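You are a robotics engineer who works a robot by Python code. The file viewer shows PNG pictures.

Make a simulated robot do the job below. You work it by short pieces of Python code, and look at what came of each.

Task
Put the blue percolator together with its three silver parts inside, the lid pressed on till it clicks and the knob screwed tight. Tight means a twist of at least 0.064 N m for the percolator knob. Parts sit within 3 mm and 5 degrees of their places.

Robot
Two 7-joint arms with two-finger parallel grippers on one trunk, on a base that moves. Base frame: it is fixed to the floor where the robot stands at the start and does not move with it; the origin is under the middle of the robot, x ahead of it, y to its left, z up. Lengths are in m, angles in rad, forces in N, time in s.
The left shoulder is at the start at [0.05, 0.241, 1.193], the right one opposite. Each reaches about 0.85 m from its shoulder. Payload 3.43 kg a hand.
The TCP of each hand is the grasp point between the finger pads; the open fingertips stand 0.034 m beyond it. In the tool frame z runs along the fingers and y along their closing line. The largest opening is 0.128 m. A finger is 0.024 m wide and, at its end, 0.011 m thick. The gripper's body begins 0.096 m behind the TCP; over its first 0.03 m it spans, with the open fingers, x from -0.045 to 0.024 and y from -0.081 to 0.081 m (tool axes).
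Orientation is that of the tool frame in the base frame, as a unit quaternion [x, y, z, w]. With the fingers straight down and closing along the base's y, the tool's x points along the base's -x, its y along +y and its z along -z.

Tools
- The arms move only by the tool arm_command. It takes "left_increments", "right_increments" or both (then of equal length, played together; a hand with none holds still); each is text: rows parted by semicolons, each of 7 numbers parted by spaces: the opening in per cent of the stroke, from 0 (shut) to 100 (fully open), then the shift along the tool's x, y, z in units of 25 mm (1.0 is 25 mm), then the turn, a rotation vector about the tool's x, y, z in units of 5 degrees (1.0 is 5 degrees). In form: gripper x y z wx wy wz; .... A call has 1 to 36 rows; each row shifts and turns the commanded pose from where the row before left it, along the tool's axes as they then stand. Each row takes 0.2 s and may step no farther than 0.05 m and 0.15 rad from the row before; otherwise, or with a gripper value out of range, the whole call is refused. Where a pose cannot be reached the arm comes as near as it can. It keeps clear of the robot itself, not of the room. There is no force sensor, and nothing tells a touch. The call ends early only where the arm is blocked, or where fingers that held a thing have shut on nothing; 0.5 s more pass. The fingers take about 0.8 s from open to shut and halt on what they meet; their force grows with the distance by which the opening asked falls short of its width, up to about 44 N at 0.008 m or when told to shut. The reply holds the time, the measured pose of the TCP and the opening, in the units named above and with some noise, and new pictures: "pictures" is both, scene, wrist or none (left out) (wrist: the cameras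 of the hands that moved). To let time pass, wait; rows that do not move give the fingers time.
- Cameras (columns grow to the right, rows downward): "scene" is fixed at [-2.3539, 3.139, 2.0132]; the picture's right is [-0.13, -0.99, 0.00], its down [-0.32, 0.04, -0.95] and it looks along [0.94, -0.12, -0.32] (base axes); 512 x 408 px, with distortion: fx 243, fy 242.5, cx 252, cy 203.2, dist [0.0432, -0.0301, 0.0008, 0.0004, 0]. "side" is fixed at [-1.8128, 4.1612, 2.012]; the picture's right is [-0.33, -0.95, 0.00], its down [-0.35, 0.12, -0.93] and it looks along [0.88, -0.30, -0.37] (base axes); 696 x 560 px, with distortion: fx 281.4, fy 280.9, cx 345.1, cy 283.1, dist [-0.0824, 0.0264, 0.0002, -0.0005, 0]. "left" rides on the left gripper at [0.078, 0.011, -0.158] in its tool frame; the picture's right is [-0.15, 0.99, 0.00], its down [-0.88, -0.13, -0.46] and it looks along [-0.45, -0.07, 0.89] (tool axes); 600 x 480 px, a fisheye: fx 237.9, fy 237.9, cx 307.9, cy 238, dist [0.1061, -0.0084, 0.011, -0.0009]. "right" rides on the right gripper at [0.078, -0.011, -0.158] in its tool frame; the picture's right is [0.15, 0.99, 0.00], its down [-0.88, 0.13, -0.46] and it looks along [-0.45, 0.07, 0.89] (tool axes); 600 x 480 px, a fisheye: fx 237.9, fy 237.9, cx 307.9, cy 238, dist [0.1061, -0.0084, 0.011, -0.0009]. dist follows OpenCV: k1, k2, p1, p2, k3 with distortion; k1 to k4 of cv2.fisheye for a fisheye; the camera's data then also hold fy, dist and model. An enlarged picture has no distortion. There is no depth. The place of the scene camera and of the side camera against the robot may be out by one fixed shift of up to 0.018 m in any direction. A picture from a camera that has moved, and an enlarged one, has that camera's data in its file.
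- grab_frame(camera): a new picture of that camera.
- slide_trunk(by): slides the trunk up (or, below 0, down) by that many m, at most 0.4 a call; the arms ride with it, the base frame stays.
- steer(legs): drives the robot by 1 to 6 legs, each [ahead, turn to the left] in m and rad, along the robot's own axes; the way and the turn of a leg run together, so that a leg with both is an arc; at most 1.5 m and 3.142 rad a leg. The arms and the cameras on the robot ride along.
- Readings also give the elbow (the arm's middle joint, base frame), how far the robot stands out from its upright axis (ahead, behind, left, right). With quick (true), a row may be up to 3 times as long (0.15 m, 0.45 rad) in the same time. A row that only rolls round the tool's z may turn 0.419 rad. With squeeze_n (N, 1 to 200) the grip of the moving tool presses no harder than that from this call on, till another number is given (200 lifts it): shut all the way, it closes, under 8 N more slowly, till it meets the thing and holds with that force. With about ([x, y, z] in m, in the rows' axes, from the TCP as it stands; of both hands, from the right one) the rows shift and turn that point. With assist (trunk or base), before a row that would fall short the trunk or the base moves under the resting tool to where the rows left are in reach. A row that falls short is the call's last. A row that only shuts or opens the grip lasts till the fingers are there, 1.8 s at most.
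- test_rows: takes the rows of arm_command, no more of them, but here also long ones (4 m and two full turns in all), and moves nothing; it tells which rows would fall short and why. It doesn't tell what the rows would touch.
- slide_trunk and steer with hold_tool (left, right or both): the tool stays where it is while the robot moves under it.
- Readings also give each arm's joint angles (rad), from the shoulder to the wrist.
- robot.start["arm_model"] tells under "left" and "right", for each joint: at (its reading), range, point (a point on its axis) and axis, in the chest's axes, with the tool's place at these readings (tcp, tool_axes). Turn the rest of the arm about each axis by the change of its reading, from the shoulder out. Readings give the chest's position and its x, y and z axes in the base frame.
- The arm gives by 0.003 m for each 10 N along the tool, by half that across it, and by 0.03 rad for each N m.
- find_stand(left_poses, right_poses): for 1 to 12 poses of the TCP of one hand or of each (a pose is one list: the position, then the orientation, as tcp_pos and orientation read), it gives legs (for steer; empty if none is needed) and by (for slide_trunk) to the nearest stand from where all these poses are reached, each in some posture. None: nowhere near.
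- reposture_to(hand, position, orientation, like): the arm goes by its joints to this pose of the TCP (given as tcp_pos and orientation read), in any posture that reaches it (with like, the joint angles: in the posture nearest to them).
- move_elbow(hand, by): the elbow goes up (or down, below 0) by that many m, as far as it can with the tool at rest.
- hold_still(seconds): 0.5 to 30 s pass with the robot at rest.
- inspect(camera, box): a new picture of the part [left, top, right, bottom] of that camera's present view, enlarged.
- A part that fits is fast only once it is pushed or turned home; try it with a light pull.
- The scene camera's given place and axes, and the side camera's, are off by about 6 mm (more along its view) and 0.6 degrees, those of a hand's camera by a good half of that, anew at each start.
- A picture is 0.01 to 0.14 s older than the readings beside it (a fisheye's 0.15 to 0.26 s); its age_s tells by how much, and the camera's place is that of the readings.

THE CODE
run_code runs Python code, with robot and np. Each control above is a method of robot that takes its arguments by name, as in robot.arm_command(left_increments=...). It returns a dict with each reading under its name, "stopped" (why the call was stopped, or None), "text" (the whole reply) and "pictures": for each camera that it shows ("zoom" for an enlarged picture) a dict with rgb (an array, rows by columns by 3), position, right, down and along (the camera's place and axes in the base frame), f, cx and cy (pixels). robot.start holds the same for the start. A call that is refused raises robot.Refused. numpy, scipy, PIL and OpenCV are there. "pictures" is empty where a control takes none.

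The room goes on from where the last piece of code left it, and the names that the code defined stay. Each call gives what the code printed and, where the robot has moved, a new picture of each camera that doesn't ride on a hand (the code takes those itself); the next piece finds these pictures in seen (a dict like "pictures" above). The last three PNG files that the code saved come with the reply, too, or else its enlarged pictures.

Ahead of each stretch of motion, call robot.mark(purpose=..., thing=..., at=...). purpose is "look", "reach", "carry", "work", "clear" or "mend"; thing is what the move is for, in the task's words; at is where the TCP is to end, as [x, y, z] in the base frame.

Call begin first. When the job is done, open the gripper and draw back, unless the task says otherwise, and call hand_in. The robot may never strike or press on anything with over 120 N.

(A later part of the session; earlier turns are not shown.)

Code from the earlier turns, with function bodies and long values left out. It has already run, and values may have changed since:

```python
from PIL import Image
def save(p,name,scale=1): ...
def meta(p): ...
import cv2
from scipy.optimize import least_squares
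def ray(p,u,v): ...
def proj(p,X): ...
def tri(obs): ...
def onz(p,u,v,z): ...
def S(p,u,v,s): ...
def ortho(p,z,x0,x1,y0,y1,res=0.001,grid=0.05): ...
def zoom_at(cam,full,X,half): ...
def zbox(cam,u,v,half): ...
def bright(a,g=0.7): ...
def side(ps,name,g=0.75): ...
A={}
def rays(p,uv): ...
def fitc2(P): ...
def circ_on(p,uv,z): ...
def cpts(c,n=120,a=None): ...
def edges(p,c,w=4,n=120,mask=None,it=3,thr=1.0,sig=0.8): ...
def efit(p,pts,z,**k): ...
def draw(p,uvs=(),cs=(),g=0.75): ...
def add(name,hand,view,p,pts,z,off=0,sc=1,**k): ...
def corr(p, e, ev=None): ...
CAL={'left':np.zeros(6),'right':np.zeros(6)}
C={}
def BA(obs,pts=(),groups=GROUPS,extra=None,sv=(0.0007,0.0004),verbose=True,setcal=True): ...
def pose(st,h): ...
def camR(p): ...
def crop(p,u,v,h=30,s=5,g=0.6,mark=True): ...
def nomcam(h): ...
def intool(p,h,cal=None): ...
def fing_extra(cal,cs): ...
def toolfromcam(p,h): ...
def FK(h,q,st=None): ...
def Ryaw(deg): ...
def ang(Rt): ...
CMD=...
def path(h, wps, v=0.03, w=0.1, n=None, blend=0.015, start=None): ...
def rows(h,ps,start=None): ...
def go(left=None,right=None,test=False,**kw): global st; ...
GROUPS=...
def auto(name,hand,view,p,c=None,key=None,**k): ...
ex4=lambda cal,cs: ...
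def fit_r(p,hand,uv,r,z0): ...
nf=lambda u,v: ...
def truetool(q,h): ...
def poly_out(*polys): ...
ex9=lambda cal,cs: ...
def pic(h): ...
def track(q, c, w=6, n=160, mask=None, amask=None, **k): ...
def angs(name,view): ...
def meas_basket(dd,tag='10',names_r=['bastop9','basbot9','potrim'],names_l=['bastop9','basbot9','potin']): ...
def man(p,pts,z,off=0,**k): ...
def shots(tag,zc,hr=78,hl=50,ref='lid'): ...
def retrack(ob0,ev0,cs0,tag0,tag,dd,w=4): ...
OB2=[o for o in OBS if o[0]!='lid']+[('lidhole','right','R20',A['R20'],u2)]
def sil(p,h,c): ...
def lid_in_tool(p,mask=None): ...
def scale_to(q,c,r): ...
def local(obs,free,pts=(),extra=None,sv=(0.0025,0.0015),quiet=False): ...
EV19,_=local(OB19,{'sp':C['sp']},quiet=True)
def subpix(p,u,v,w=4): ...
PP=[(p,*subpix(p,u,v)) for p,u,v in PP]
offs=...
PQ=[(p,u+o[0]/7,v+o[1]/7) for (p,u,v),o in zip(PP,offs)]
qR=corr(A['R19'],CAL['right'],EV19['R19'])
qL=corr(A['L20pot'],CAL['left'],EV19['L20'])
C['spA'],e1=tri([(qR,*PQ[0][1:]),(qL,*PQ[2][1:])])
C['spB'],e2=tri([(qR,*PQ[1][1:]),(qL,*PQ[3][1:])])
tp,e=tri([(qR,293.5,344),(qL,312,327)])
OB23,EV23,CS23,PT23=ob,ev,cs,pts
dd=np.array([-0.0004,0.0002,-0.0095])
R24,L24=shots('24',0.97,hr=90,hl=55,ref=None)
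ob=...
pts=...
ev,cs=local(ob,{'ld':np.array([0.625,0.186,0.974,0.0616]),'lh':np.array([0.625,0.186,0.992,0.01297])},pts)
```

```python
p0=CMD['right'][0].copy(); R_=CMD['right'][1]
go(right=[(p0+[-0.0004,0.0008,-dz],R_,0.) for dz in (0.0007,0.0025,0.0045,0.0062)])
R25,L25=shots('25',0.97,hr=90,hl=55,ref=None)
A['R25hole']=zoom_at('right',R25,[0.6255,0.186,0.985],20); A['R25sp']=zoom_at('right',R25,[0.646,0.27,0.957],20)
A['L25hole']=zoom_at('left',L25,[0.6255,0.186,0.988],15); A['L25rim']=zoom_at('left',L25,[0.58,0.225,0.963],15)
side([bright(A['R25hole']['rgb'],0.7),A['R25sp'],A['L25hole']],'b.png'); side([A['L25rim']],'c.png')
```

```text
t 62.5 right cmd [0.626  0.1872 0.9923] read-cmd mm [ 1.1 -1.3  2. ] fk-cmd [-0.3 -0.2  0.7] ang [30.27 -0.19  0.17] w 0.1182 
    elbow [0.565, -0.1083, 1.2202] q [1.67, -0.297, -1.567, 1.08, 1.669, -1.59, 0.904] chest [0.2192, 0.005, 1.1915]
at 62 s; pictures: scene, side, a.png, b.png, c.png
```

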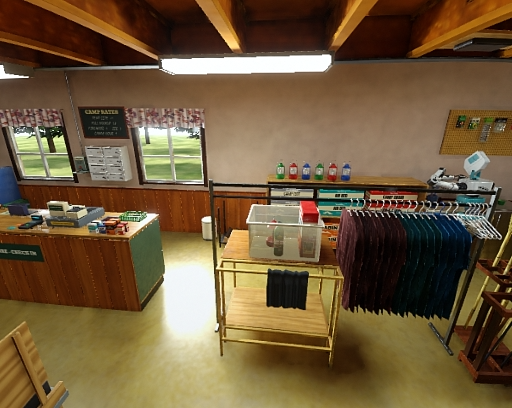

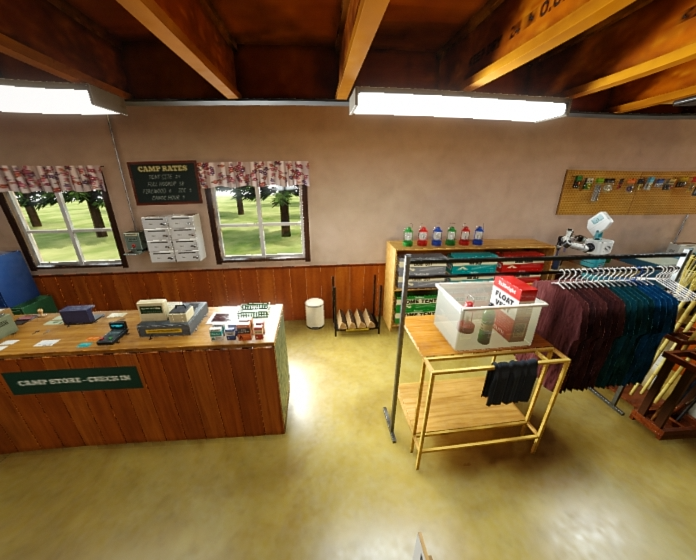

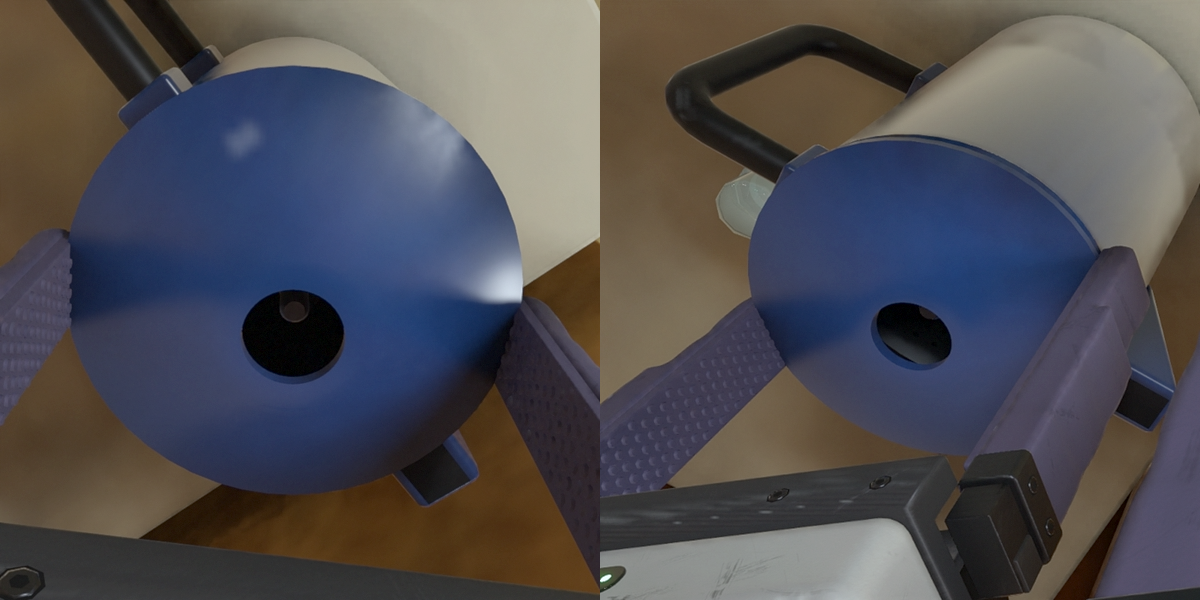

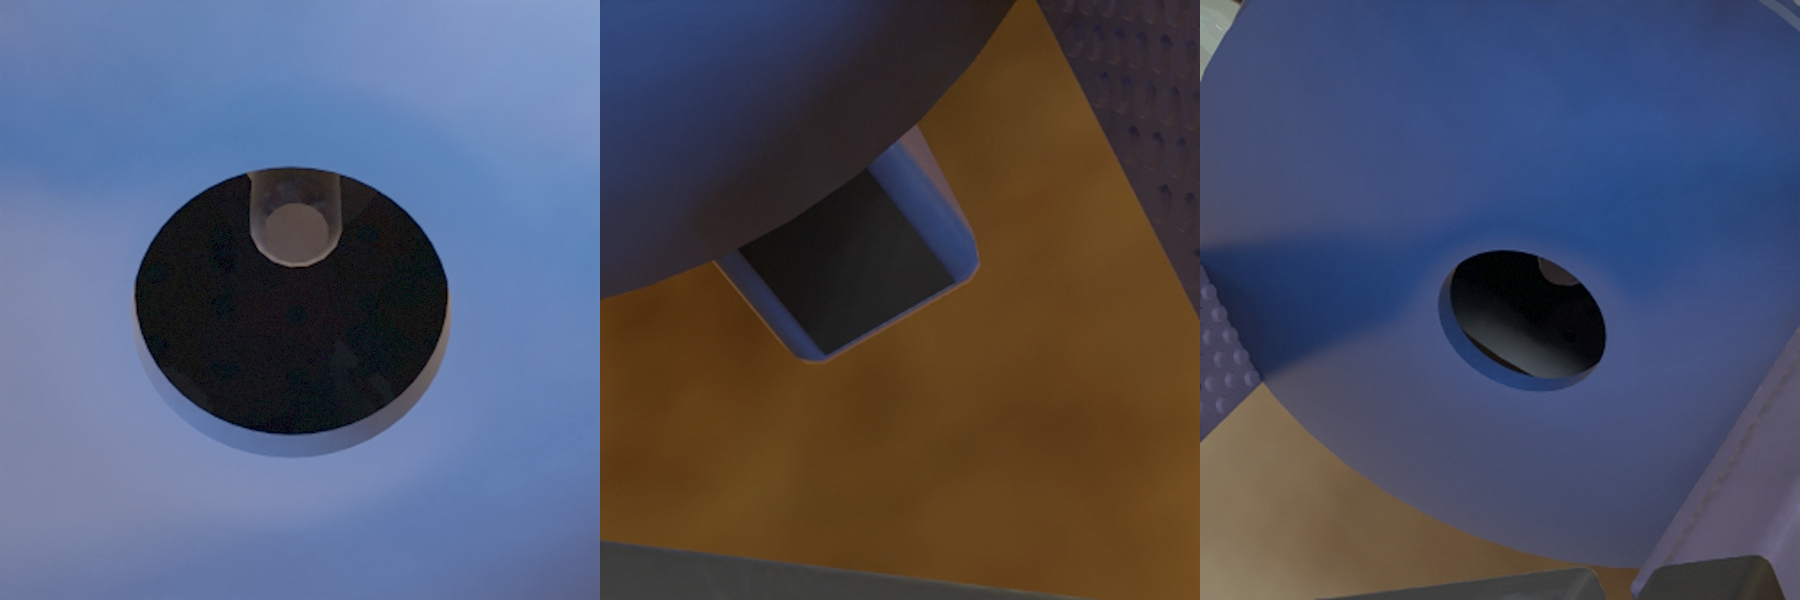

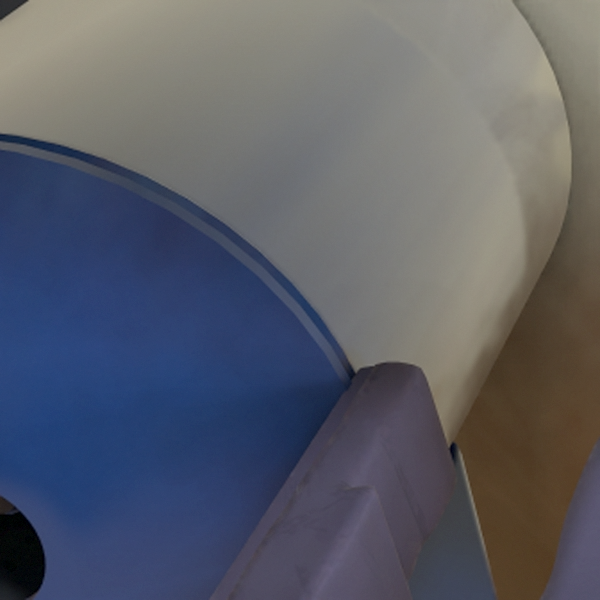

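```python
ob=[('ld','right','R25',A['R25'],man(A['R25'],np.array([(75,355),(130,440),(205,486),(290,500),(400,474),(480,400),(80,195),(510,240)])+[4,-7],0.969,w=2.5,n=160,mask=lambda u,v:(190<v<228) or (u<400 and v>345) or (u>470 and v>390) or (u>400 and 200<v<290))),
('lh','right','R25',A['R25hole'],man(A['R25hole'],[(135,300),(292,166),(451,310),(295,458),(180,410),(400,205)],0.987,w=2.5,thr=0.3)),
('potrim','left','L25',A['L25'],man(A['L25'],[(850,142),(905,134),(1000,153),(1060,196),(1100,245)],0.961,off=600,w=2,n=200,mask=lambda u,v:v<235 and u>260)),
('ld','left','L25',A['L25'],man(A['L25'],[(748,260),(760,208),(780,180),(795,372),(865,427),(945,453)],0.969,off=600,w=2.5,n=160,mask=lambda u,v:(u<175 and v<295) or (u<345 and v>375))),
('lh','left','L25',A['L25hole'],man(A['L25hole'],[(238,305),(300,250),(406,335),(343,391)],0.987,w=2.5,thr=0.3))]
pts=[('spA','right','R25',A['R25sp'],(225,355)),('spB','right','R25',A['R25sp'],(355,283)),('tip19','right','R25',A['R25hole'],(297,233)),('spA','left','L25',A['L25'],(548,428)),('spB','left','L25',A['L25'],(568.5,399.5))]
ev,cs=local(ob,{'ld':np.array([0.625,0.186,0.969,0.0616]),'lh':np.array([0.625,0.186,0.987,0.01297])},pts); print('pot',C['potin'])
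EV25=ev; CS25=cs
# rim thickness of the lid from the left picture
q=corr(A['L25rim'],CAL['left'],ev['L25'])
Image.fromarray(draw(q,cs=[cs['ld'],cs['ld']+[0,0,-0.002,0],C['potrim']])).crop((0,100,400,400)).resize((1200,900),Image.BICUBIC).save('a.png')
```

```text
ld R25 71 0.09; lh R25 111 0.03; potrim L25 44 0.09; ld L25 39 0.08; lh L25 109 0.04; spA R25 0.19; spB R25 0.07; tip19 R25 0.35; spA L25 0.08; spB L25 0.09; 
ld [0.6255 0.1865 0.9691 0.0616] +- [0.0001 0.0001 0.0002]
lh [0.6256 0.1866 0.987  0.013 ] +- [0.0001 0.0001 0.0002]
L25 [-0.0009 -0.0007  0.0004  0.0002  0.0009 -0.001 ]
R25 [-0.0012  0.0019 -0.0023  0.001   0.0002  0.0005]
pot [0.6255 0.1863 0.963  0.057 ]
at 62 s; pictures: a.png
```

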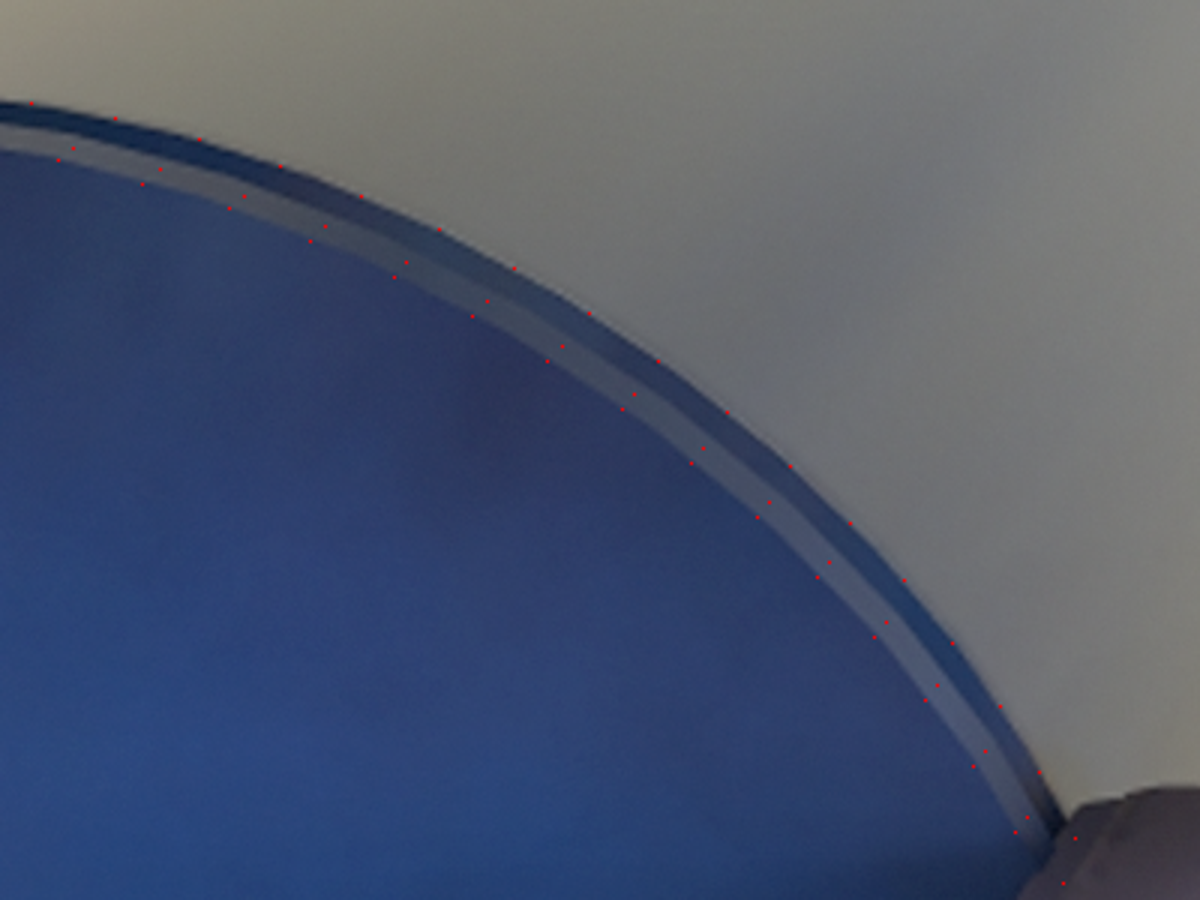

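```python
robot.mark(purpose='reach',thing='percolator lid',at=[0.626,0.1868,1.02])
c=CMD['right']; R_=c[1]; P=lambda z:np.array([0.626,0.1868,z])
ps=[(c[0],R_,100.),(P(1.000),R_,100.),(P(1.014),R_,100.),(P(1.026),R_,85.),(P(1.031),R_,55.),(P(1.032),R_,22.),(P(1.031),R_,22.),(P(1.029),R_,22.)]
go(right=ps)
R26,L26=shots('26',0.97,hr=80,hl=55,ref=None)
A['R26hole']=zoom_at('right',R26,[0.6255,0.186,0.985],20); A['R26sp']=zoom_at('right',R26,[0.646,0.27,0.957],20)
A['L26hole']=zoom_at('left',L26,[0.6255,0.186,0.988],15); A['L26rim']=zoom_at('left',L26,[0.58,0.225,0.963],15)
side([bright(A['R26hole']['rgb'],0.7),A['L26hole'],A['L26rim']],'b.png')
```

```text
t 69.1 right cmd [0.626  0.1868 1.029 ] read-cmd mm [-0.5 -0.2  1.6] fk-cmd [-0.2 -0.4  0.4] ang [30.27 -0.19  0.17] w 0.0281 
    elbow [0.5644, -0.1069, 1.2384] q [1.726, -0.302, -1.51, 1.058, 1.693, -1.653, 0.895] chest [0.2192, 0.0051, 1.1915]
at 69 s; pictures: scene, side, a.png, b.png
```

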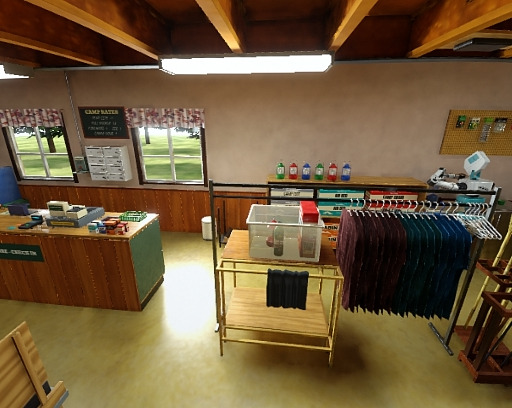

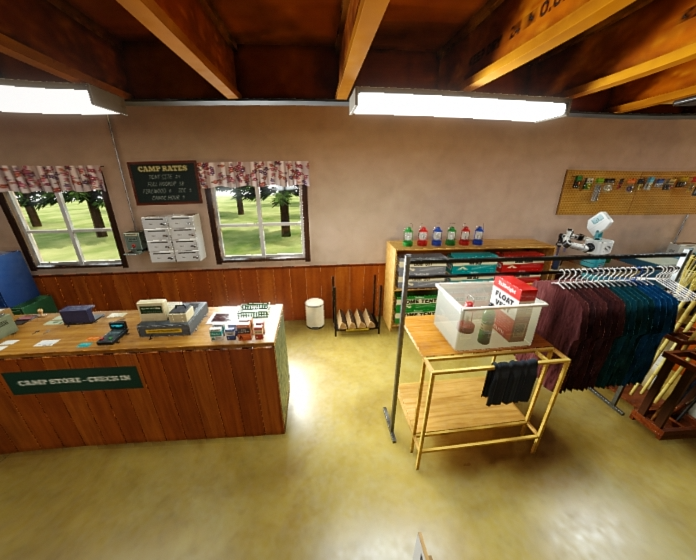

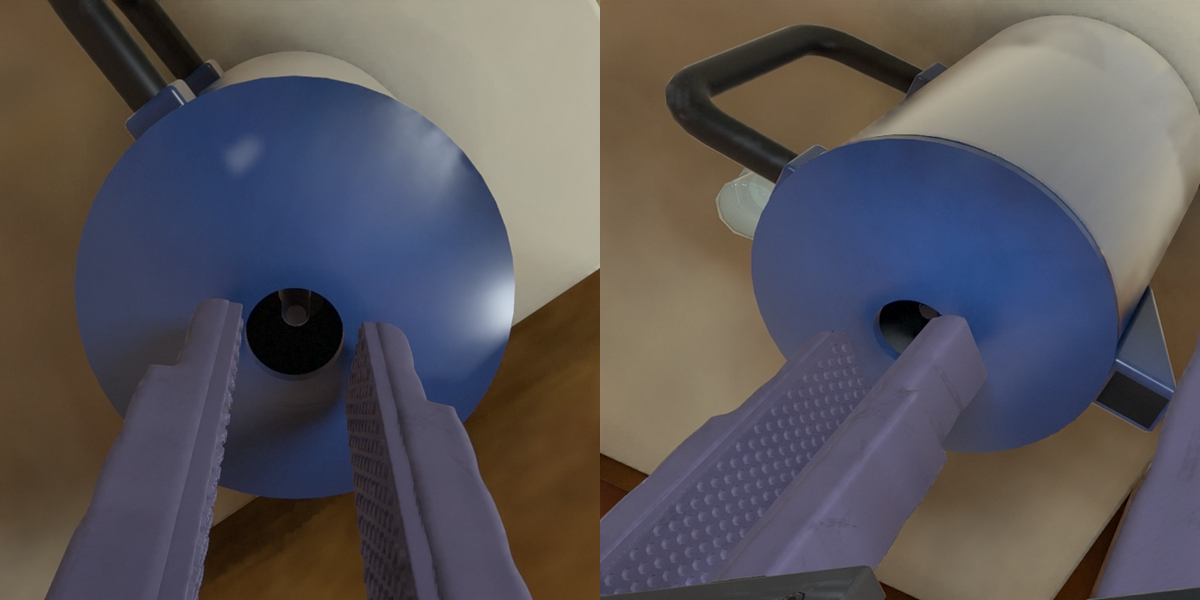

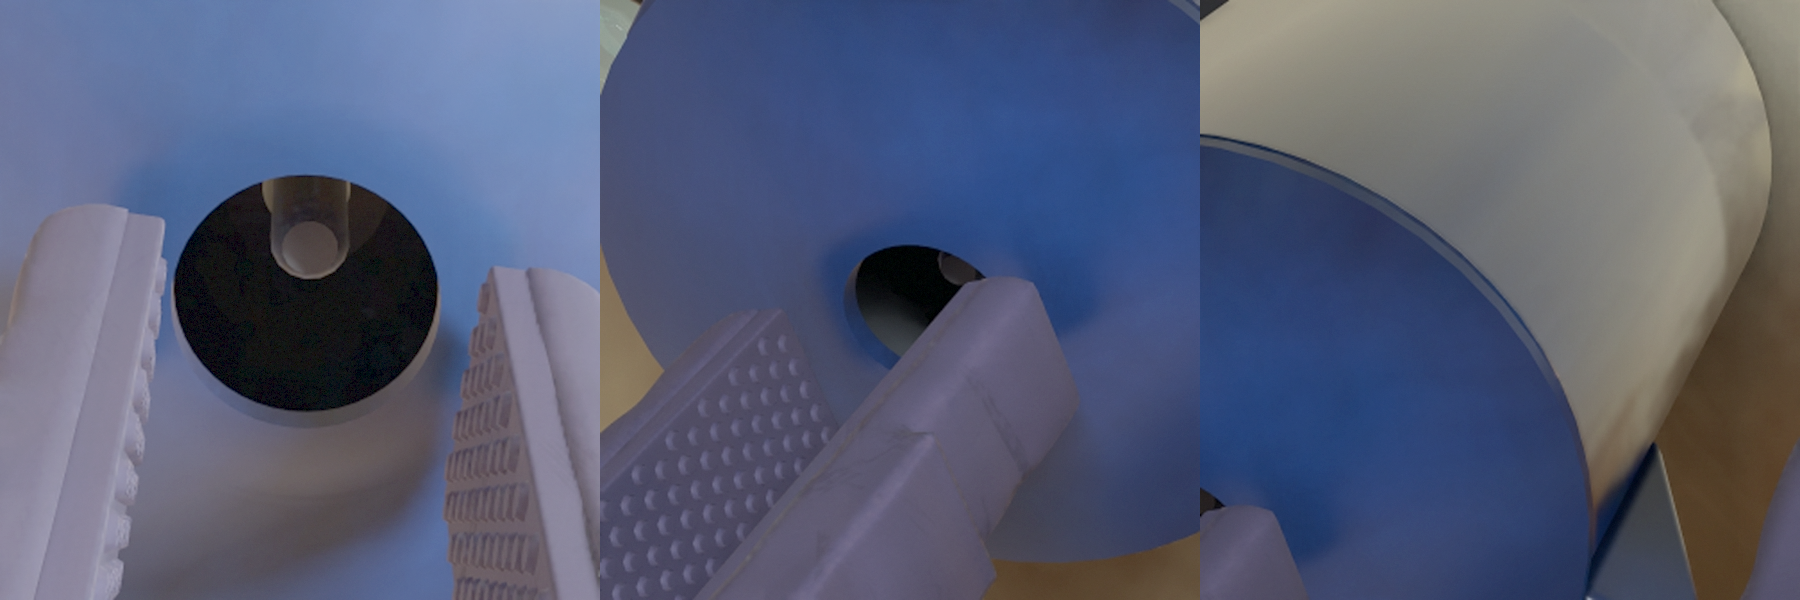

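```python
def Lshift(p,p0):
    # shift of the static left view, from the handle and the pot's foot
    a=np.asarray(p['rgb'],np.float32).mean(2); b=np.asarray(p0['rgb'],np.float32).mean(2)
    def g(x): x=cv2.GaussianBlur(x,(0,0),1.0); return np.hypot(cv2.Sobel(x,-1,1,0),cv2.Sobel(x,-1,0,1))
    m=np.zeros((600,600),np.uint8); m[15:150,55:215]=1; m[375:435,510:570]=1
    W=np.eye(2,3,dtype=np.float32); W[0,2]=p['cx']-p0['cx']; W[1,2]=p['cy']-p0['cy']
    return cv2.findTransformECC(g(b),g(a),W,cv2.MOTION_TRANSLATION,(3,100,1e-6),m,1)[1][:,2]
def lidz(p):
    s=Lshift(p,A['L25']); q=corr(A['L25'],CAL['left'],EV25['L25']); q['rgb']=p['rgb']; q['cx']+=s[0]; q['cy']+=s[1]
    uv,c,sd=track(q,[0.6255,0.1863,0.967,0.0616],w=6,mask=lambda u,v:(u<180 and 190<v<335) or (365<u<480 and v>410))
    def r(z):
        o,d=rays(q,uv); P_=o+d*((z[0]-o[2])/d[:,2])[:,None]; return np.hypot(P_[:,0]-0.6255,P_[:,1]-0.1863)-0.0616
    s_=least_squares(lambda z:1e3*r(z),[0.967]); print('shift',s,'lid rim z if centred %.4f'%s_.x[0],'rms %.2f'%np.sqrt((s_.fun**2).mean()),'free',scale_to(q,c,0.0616))
lidz(A['L26'])
robot.mark(purpose='work',thing='percolator lid',at=[0.626,0.1868,1.017])
go(right=[(P(z),R_,22.) for z in (1.024,1.020,1.017,1.014,1.011,1.008,1.006,1.005,1.005)])
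R27,L27=shots('27',0.97,hr=80,hl=55,ref=None)
A['L27rim']=zoom_at('left',L27,[0.58,0.225,0.963],15)
lidz(A['L27']); side([A['L26rim'],A['L27rim']],'b.png')
```

```text
shift [0.0847 0.1064] lid rim z if centred 0.9673 rms 0.22 free [0.6248 0.1868 0.968  0.0616]
t 71.0 right cmd [0.626  0.1868 1.005 ] read-cmd mm [-0.8  0.  14.5] fk-cmd [ 0.  -0.5 15.4] ang [30.16 -0.41  0.23] w 0.0281 
    elbow [0.5603, -0.1052, 1.2302] q [1.703, -0.3, -1.52, 1.065, 1.674, -1.639, 0.899] chest [0.218, 0.0048, 1.1928]
shift [-4.8041  2.2413] lid rim z if centred 0.9662 rms 0.18 free [0.6251 0.1866 0.9666 0.0616]
at 71 s; pictures: scene, side, a.png, b.png
```

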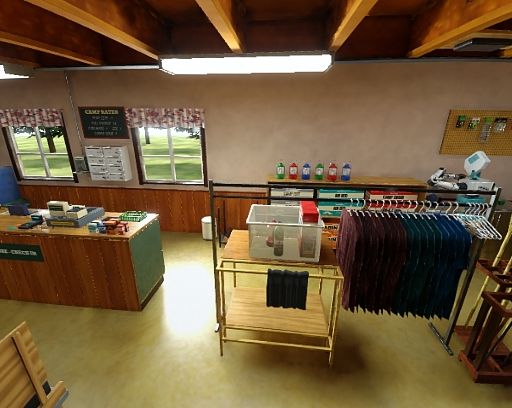

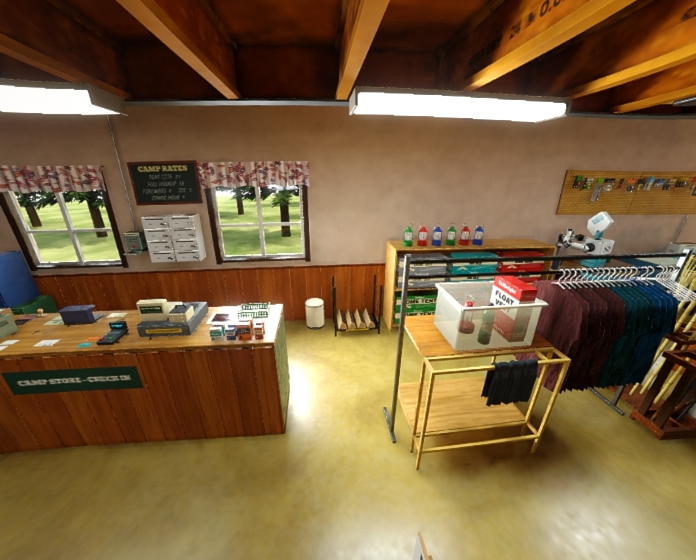

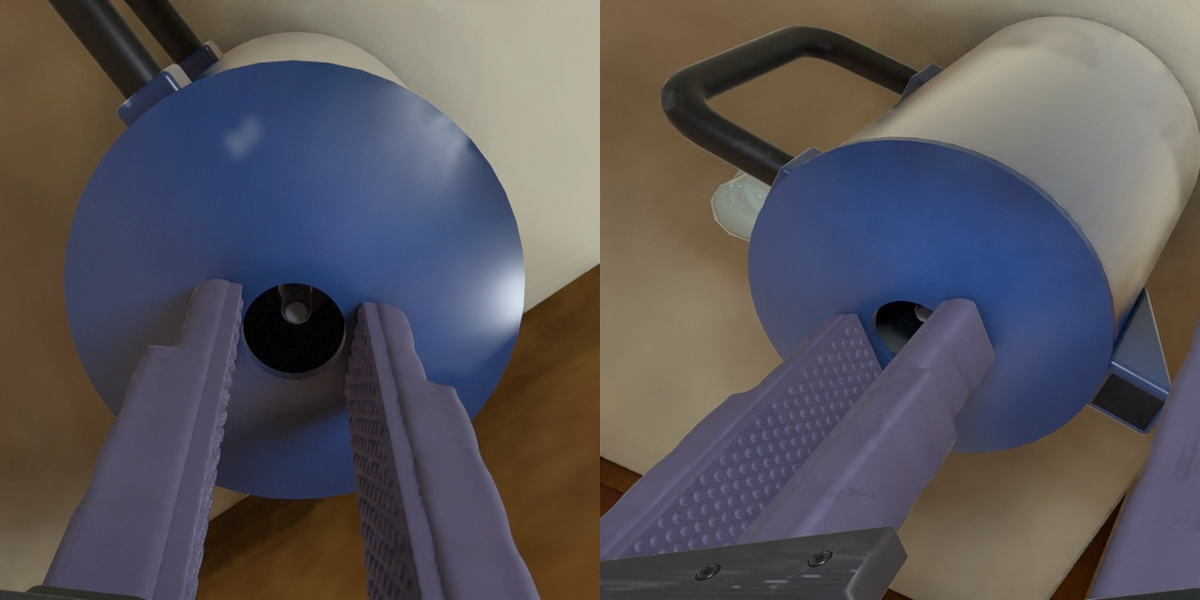

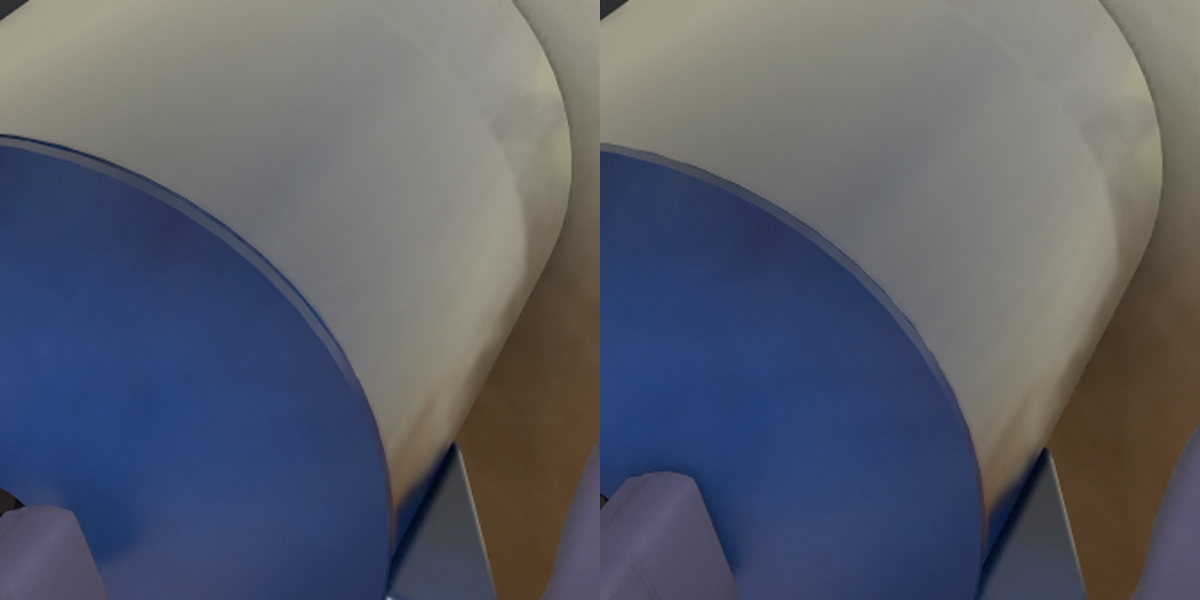

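```python
cal,evA,csA=BA(OB2,groups=GROUPS+[['tip6','collar6']],extra=ex9,sv=(0.0025,0.0015),verbose=0,setcal=False)
KV=[corr(A['Lknob'],cal['left'],evA['L1']),corr(A['Rknob'],cal['right'],evA['R1']),corr(A['L2knob'],cal['left'],evA['L2']),corr(A['R7knob'],cal['right'],evA['R7']),corr(A['R23knob'],CAL['right'],EV23['R23'])]
def kcontour(q,thr=0.72):
    a=cv2.GaussianBlur(np.asarray(q['rgb'],np.float32),(0,0),1.0); m=(a[...,2]/(a[...,0]+1)>thr).astype(np.uint8)
    m=cv2.morphologyEx(m,cv2.MORPH_CLOSE,np.ones((5,5),np.uint8))
    cn=cv2.findContours(m,cv2.RETR_EXTERNAL,cv2.CHAIN_APPROX_NONE)[0]
    return max(cn,key=lambda c:cv2.pointPolygonTest(c,(300.,300.),True))[:,0].astype(float)
KC=[kcontour(q,0.58) for q in KV]
def ring(cx,cy,ph,r,z,n=10):
    a=ph+np.arange(n)*2*np.pi/n; return np.c_[cx+r*np.cos(a),cy+r*np.sin(a),np.full(n,z)]
def kmodel(x):
    cx,cy,ph,rt,zt,rb,rf,z0,z1=x[:9]
    return [ring(cx,cy,ph,rt,zt),ring(cx,cy,ph,rb,z1),ring(cx,cy,ph,rf,z1),ring(cx,cy,ph,rf,z0)]
def kres(x):
    rg=kmodel(x); r=[]
    for i,(q,cn) in enumerate(zip(KV,KC)):
        sh=x[9+2*i:11+2*i]*1000
        h1=cv2.convexHull((proj(q,np.vstack(rg[:2]))+sh).astype(np.float32)); h2=cv2.convexHull((proj(q,np.vstack(rg[2:]))+sh).astype(np.float32))
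        r+=[max(cv2.pointPolygonTest(h1,tuple(p_),True),cv2.pointPolygonTest(h2,tuple(p_),True)) for p_ in cn[::4]]; r+=list(sh/1.0)
    return np.array(r)
best=None
for ph in (0,0.21,0.42):
    x0=np.r_[0.7092,0.0515,ph,0.015,0.828,0.014,0.0165,0.802,0.805,np.zeros(10)]
    def jac(x):
        f0=kres(x); st_=np.full(len(x),5e-5); st_[2]=5e-3
        return np.stack([(kres(x+np.eye(len(x))[i]*st_[i])-f0)/st_[i] for i in range(len(x))],1)
    s=least_squares(kres,x0,jac=jac,x_scale=np.r_[1e-3,1e-3,0.1,np.full(16,1e-3)],loss='soft_l1',max_nfev=40); print(s.cost,s.x[:9],np.degrees(s.x[2])%36)
    if best is None or s.cost<best.cost: best=s
KX=best.x
ims=[]
for i,q in enumerate(KV):
    im=np.ascontiguousarray(bright(q['rgb']))
    for rg in kmodel(KX): cv2.polylines(im,[np.round(proj(q,rg)+KX[9+2*i:11+2*i]*1000).astype(np.int32)],True,(255,0,0),1)
    cv2.polylines(im,[np.round(proj(q,cpts([KX[0],KX[1],0.798,0.012],40))+KX[9+2*i:11+2*i]*1000).astype(np.int32)],True,(0,0,255),1)
    ims.append(im[80:520,70:510])
Image.fromarray(np.concatenate(ims[1:],1)).save('a.png')
```

```text
341.35477093628685 [0.7091 0.0522 0.272  0.0157 0.8238 0.0147 0.0171 0.8014 0.8057] 15.58232412588139
341.37858166631736 [0.7091 0.0522 0.272  0.0157 0.8238 0.0147 0.0171 0.8014 0.8057] 15.582856499949882
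341.3796741225564 [0.7091 0.0522 0.272  0.0157 0.8238 0.0147 0.0171 0.8014 0.8057] 15.582972212997435
at 71 s; pictures: a.png
```

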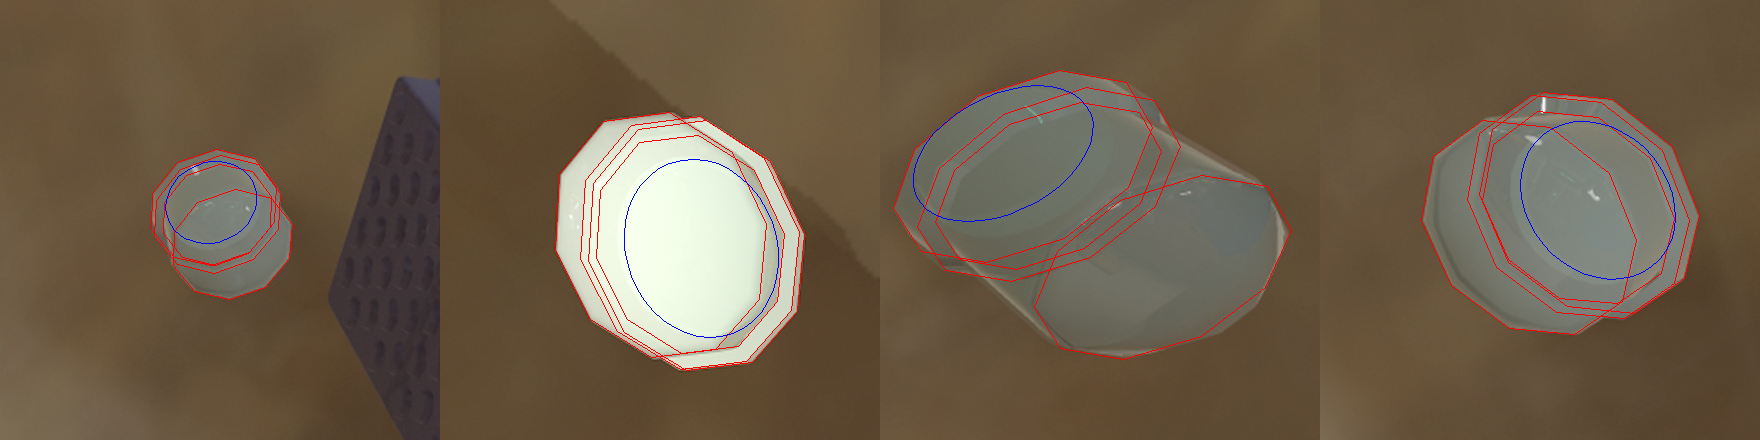

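```python
z8=robot.inspect(camera='scene',box=[415,158,470,202])['pictures']['zoom']; save(z8,'z8.png',2.2)
z9=robot.inspect(camera='side',box=[545,218,605,266])['pictures']['zoom']; save(z9,'z9.png',1.6)
save(L27,'l.png',1.6)
s0=CMD['right']
go(right=path('right',[(P(1.03),None,None)],n=1)+[(P(1.03),Ryaw(a),22.) for a in range(15,-91,-15)],test=True)
```

```text
every row is in reach
at 71 s; pictures: scene, side, z8.png, z9.png, l.png
```

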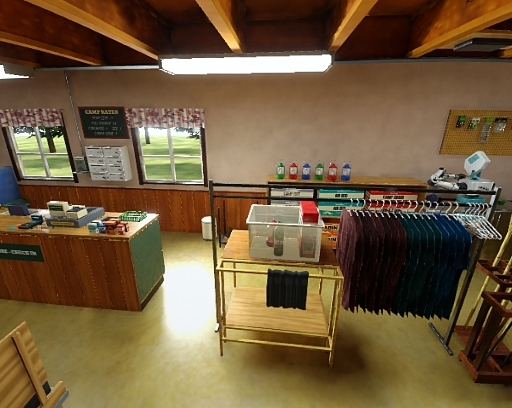

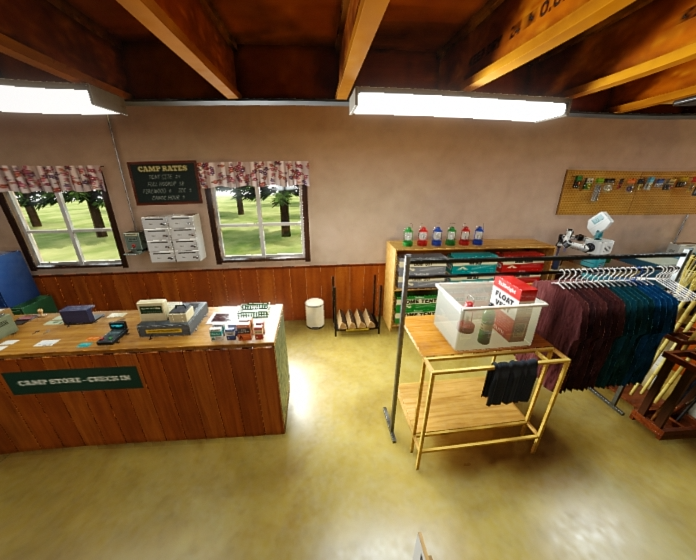

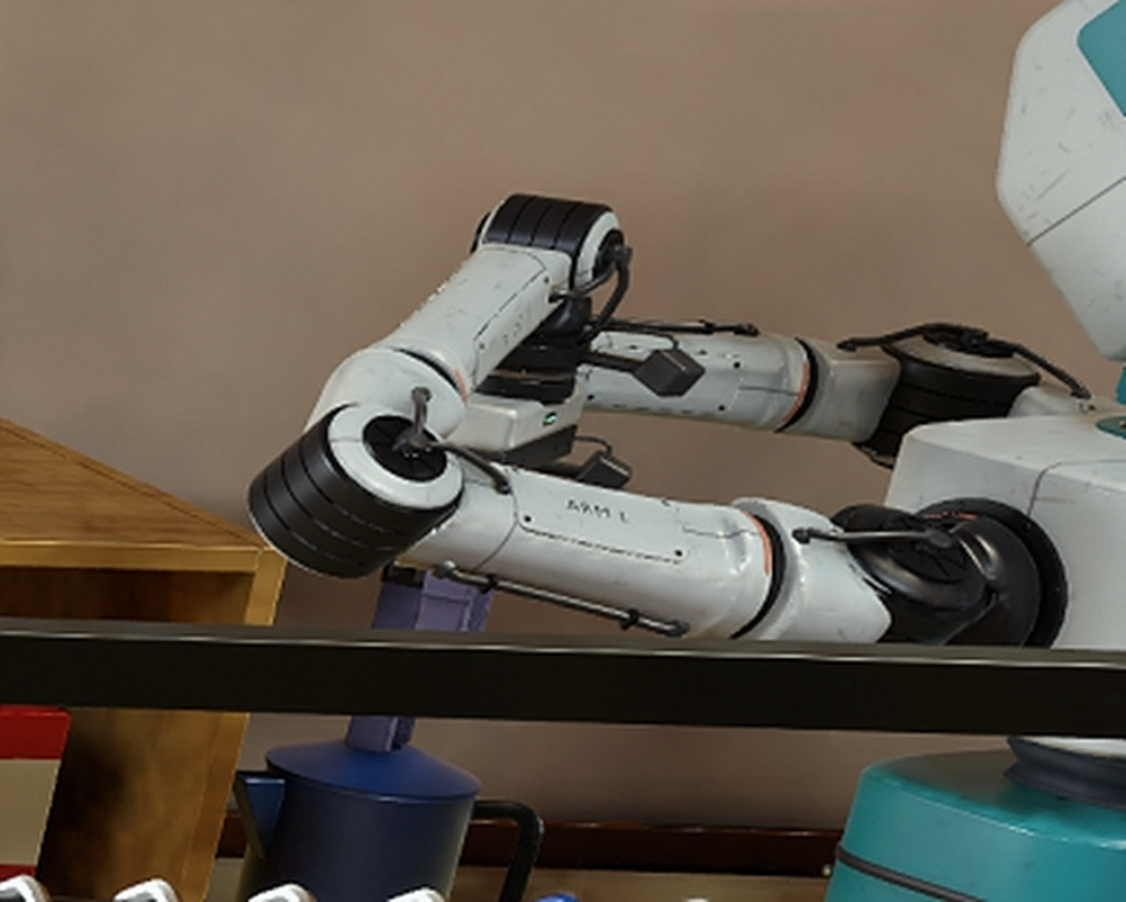

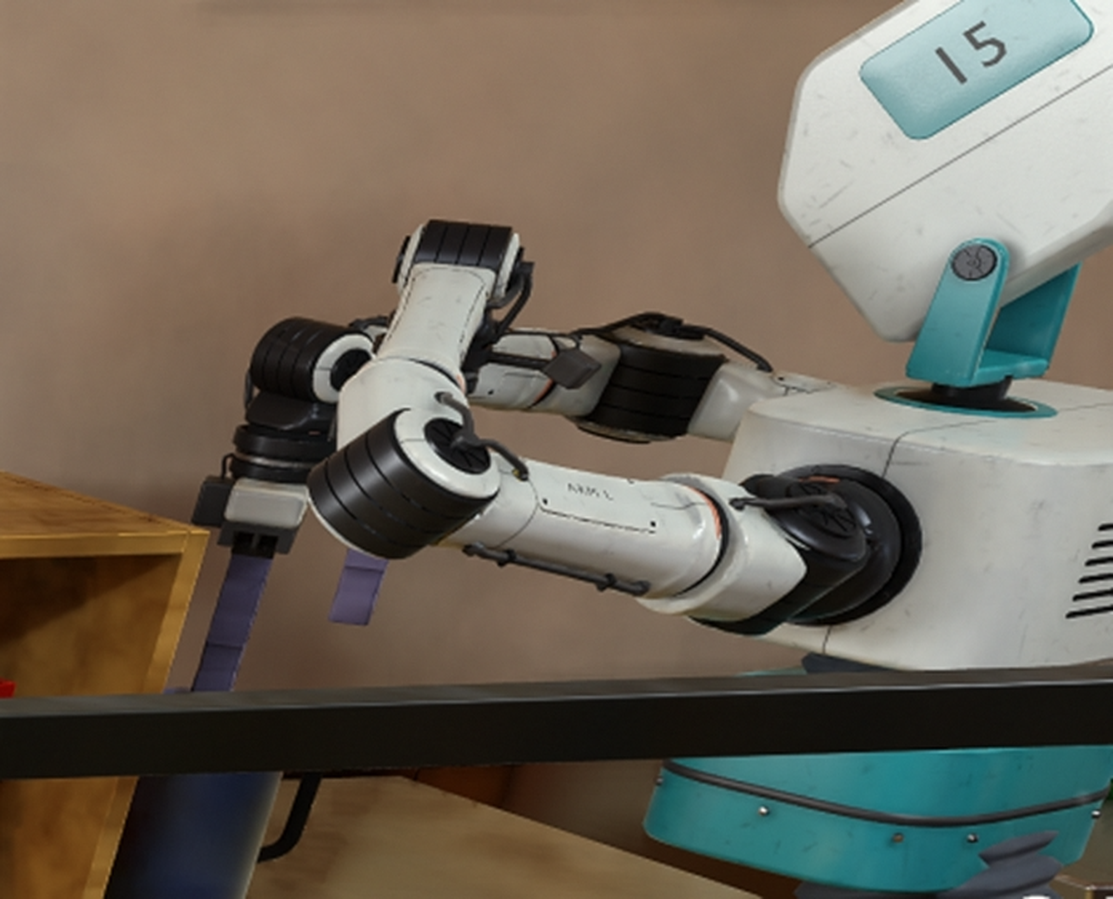

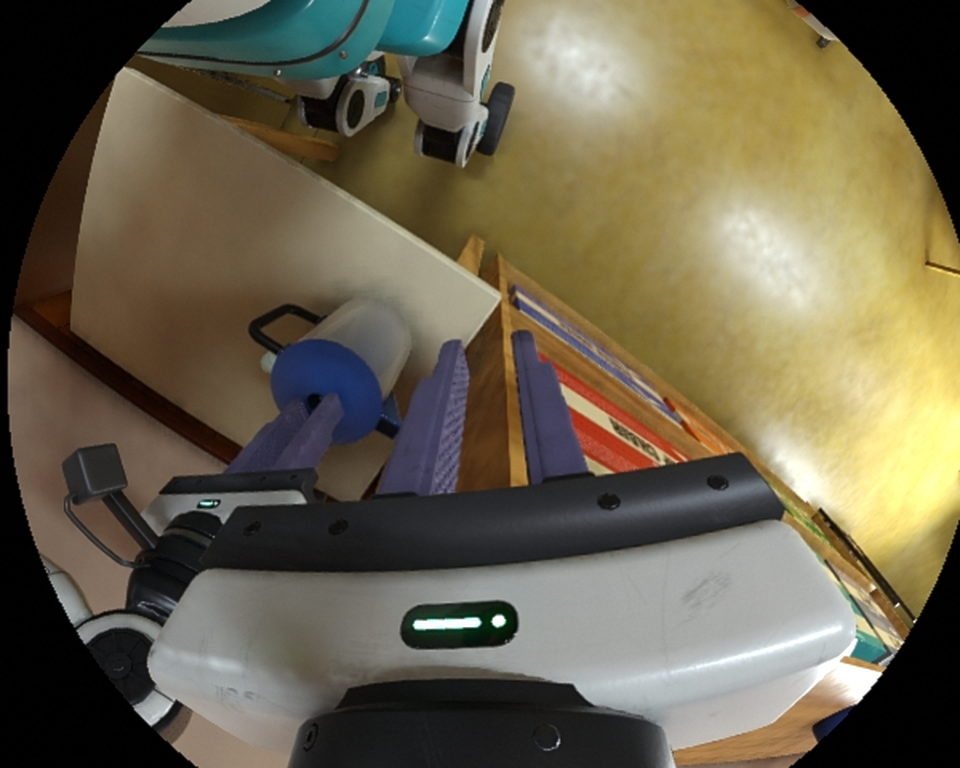

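```python
robot.mark(purpose='reach',thing='percolator knob',at=[0.7091,0.0522,0.841])
ps=path('right',[(P(1.045),None,None),([0.70,0.066,1.035],Ryaw(95),38),([0.7091,0.0522,0.97],Ryaw(123.6),None),([0.7091,0.0522,0.872],None,None)],v=0.035,w=0.13,blend=0.015)
for p_ in ps: print(p_[0],round(ang(p_[1])[0],1))
go(right=ps)
R28=pic('right');L28=pic('left')
A['R28']=zoom_at('right',R28,[0.7091,0.0522,0.815],36); A['L28']=zoom_at('left',L28,[0.624,0.187,0.97],55); A['L28rim']=zoom_at('left',L28,[0.58,0.225,0.963],15)
lidz(A['L28']); side([A['R28'],A['L28'],A['L28rim']],'a.png'); save(R28,'r.png',1.4)
```

```text
[0.626  0.1867 1.0162] 30.0
[0.6268 0.1854 1.0354] 30.7
[0.6328 0.1757 1.0439] 36.0
[0.641  0.1623 1.043 ] 43.2
[0.6492 0.1488 1.0419] 50.4
[0.6575 0.1354 1.0407] 57.7
[0.6657 0.122  1.0396] 64.9
[0.674  0.1085 1.0385] 72.1
[0.6822 0.0951 1.0374] 79.4
[0.6904 0.0816 1.0363] 86.6
[0.698  0.0692 1.0335] 93.8
[0.7019 0.0631 1.0212] 101.1
[0.7042 0.0596 1.0048] 108.3
[0.7065 0.0561 0.9883] 115.5
[0.7085 0.053  0.9697] 121.9
[0.7091 0.0522 0.9399] 123.6
[0.7091 0.0522 0.906 ] 123.6
[0.7091 0.0522 0.8833] 123.6
[0.7091 0.0522 0.872 ] 123.6
t 75.2 right cmd [0.7091 0.0522 0.872 ] read-cmd mm [-0.9 -0.4  1.8] fk-cmd [-2.1 -0.3  2.7] ang [123.54  -0.01   0.26] w 0.0483 
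    elbow [0.5901, -0.2197, 1.1464] q [1.426, 0.082, -1.635, 1.244, 1.459, -1.449, -0.929] chest [0.218, 0.0048, 1.1943]
shift [-7.2766  5.0118] lid rim z if centred 0.9668 rms 0.47 free [0.6239 0.1875 0.9684 0.0616]
at 75 s; pictures: scene, side, a.png, r.png
```

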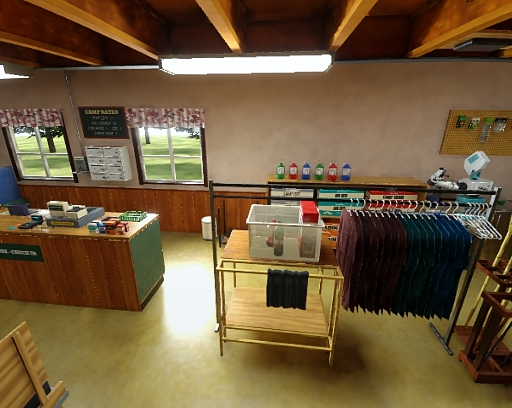

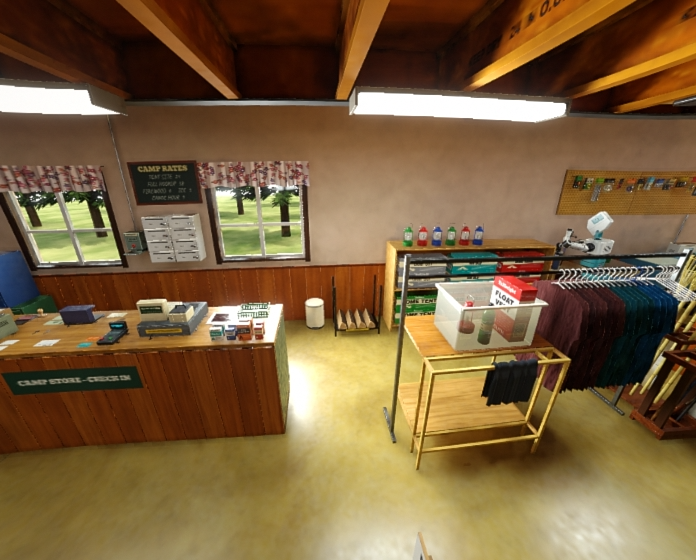

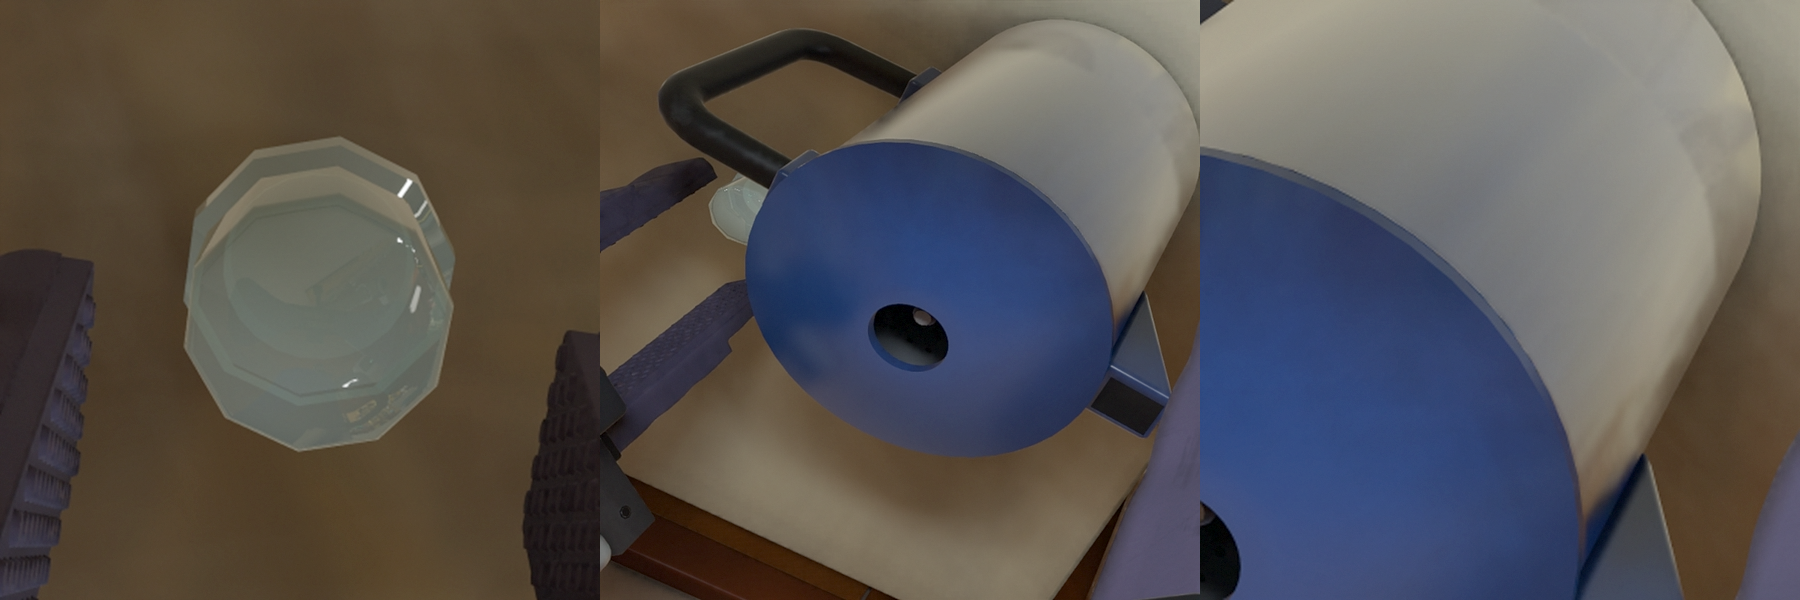

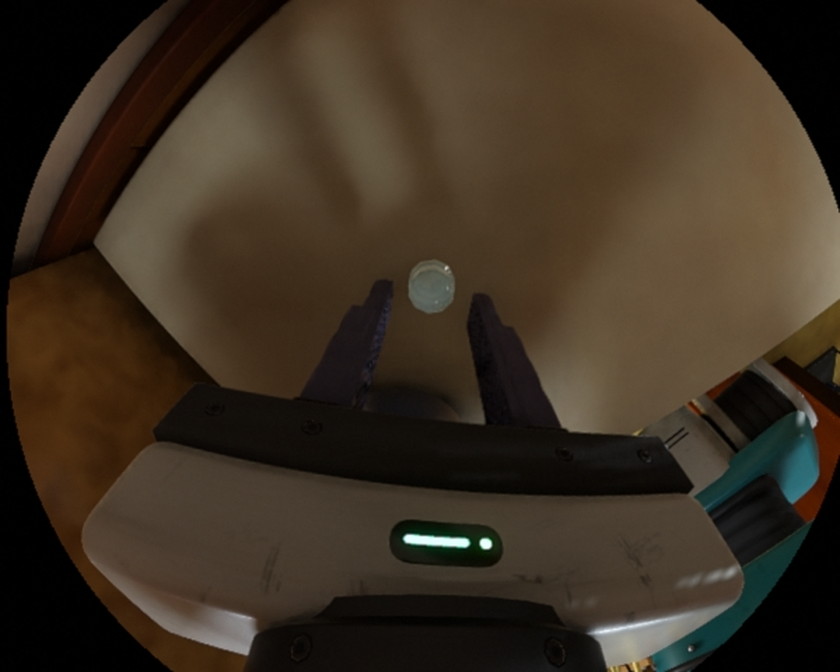

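```python
def kfit(q,cn,x0,zfix=None):
    def mod(x): 
        k=KX[:9].copy(); k[0],k[1],k[2]=x[0],x[1],x[3]; dz=x[2] if zfix is None else zfix
        k[[4,7,8]]+=dz-0.798; return kmodel(k)
    def res(x):
        rg=mod(x); h1=cv2.convexHull(proj(q,np.vstack(rg[:2])).astype(np.float32)); h2=cv2.convexHull(proj(q,np.vstack(rg[2:])).astype(np.float32))
        return np.array([max(cv2.pointPolygonTest(h1,tuple(p_),True),cv2.pointPolygonTest(h2,tuple(p_),True)) for p_ in cn])
    stp=np.array([3e-5,3e-5,1e-4,3e-3])
    s=least_squares(res,x0,jac=lambda x:np.stack([(res(x+np.eye(4)[i]*stp[i])-res(x-np.eye(4)[i]*stp[i]))/2/stp[i] for i in range(4)],1),x_scale=[1e-3,1e-3,1e-3,0.1],loss='soft_l1')
    print('knob base',s.x[:3],'phase',np.degrees(s.x[3])%36,'rms',np.sqrt((s.fun**2).mean())); return s.x,mod(s.x)
q=lid_in_tool(A['R28']); cn=kcontour(q,0.58)[::3]
x,rg=kfit(q,cn,np.array([0,0,-0.075,np.radians(0)]))
x2,rg=kfit(q,cn,x,zfix=-0.0758)
print('tool by cam',toolfromcam(R28,'right')[0])
im=np.ascontiguousarray(bright(q['rgb']))
for r_ in rg: cv2.polylines(im,[np.round(proj(q,r_)).astype(np.int32)],True,(255,0,0),1)
Image.fromarray(im).save('a.png')
```

```text
knob base [-0.0003  0.     -0.0805] phase 35.638940368367116 rms 0.792787512045232
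knob base [-0.0017 -0.0002 -0.0805] phase 1.110855019466372 rms 3.2910962921247937
tool by cam [0.7079 0.0518 0.8745]
at 75 s; pictures: a.png
```

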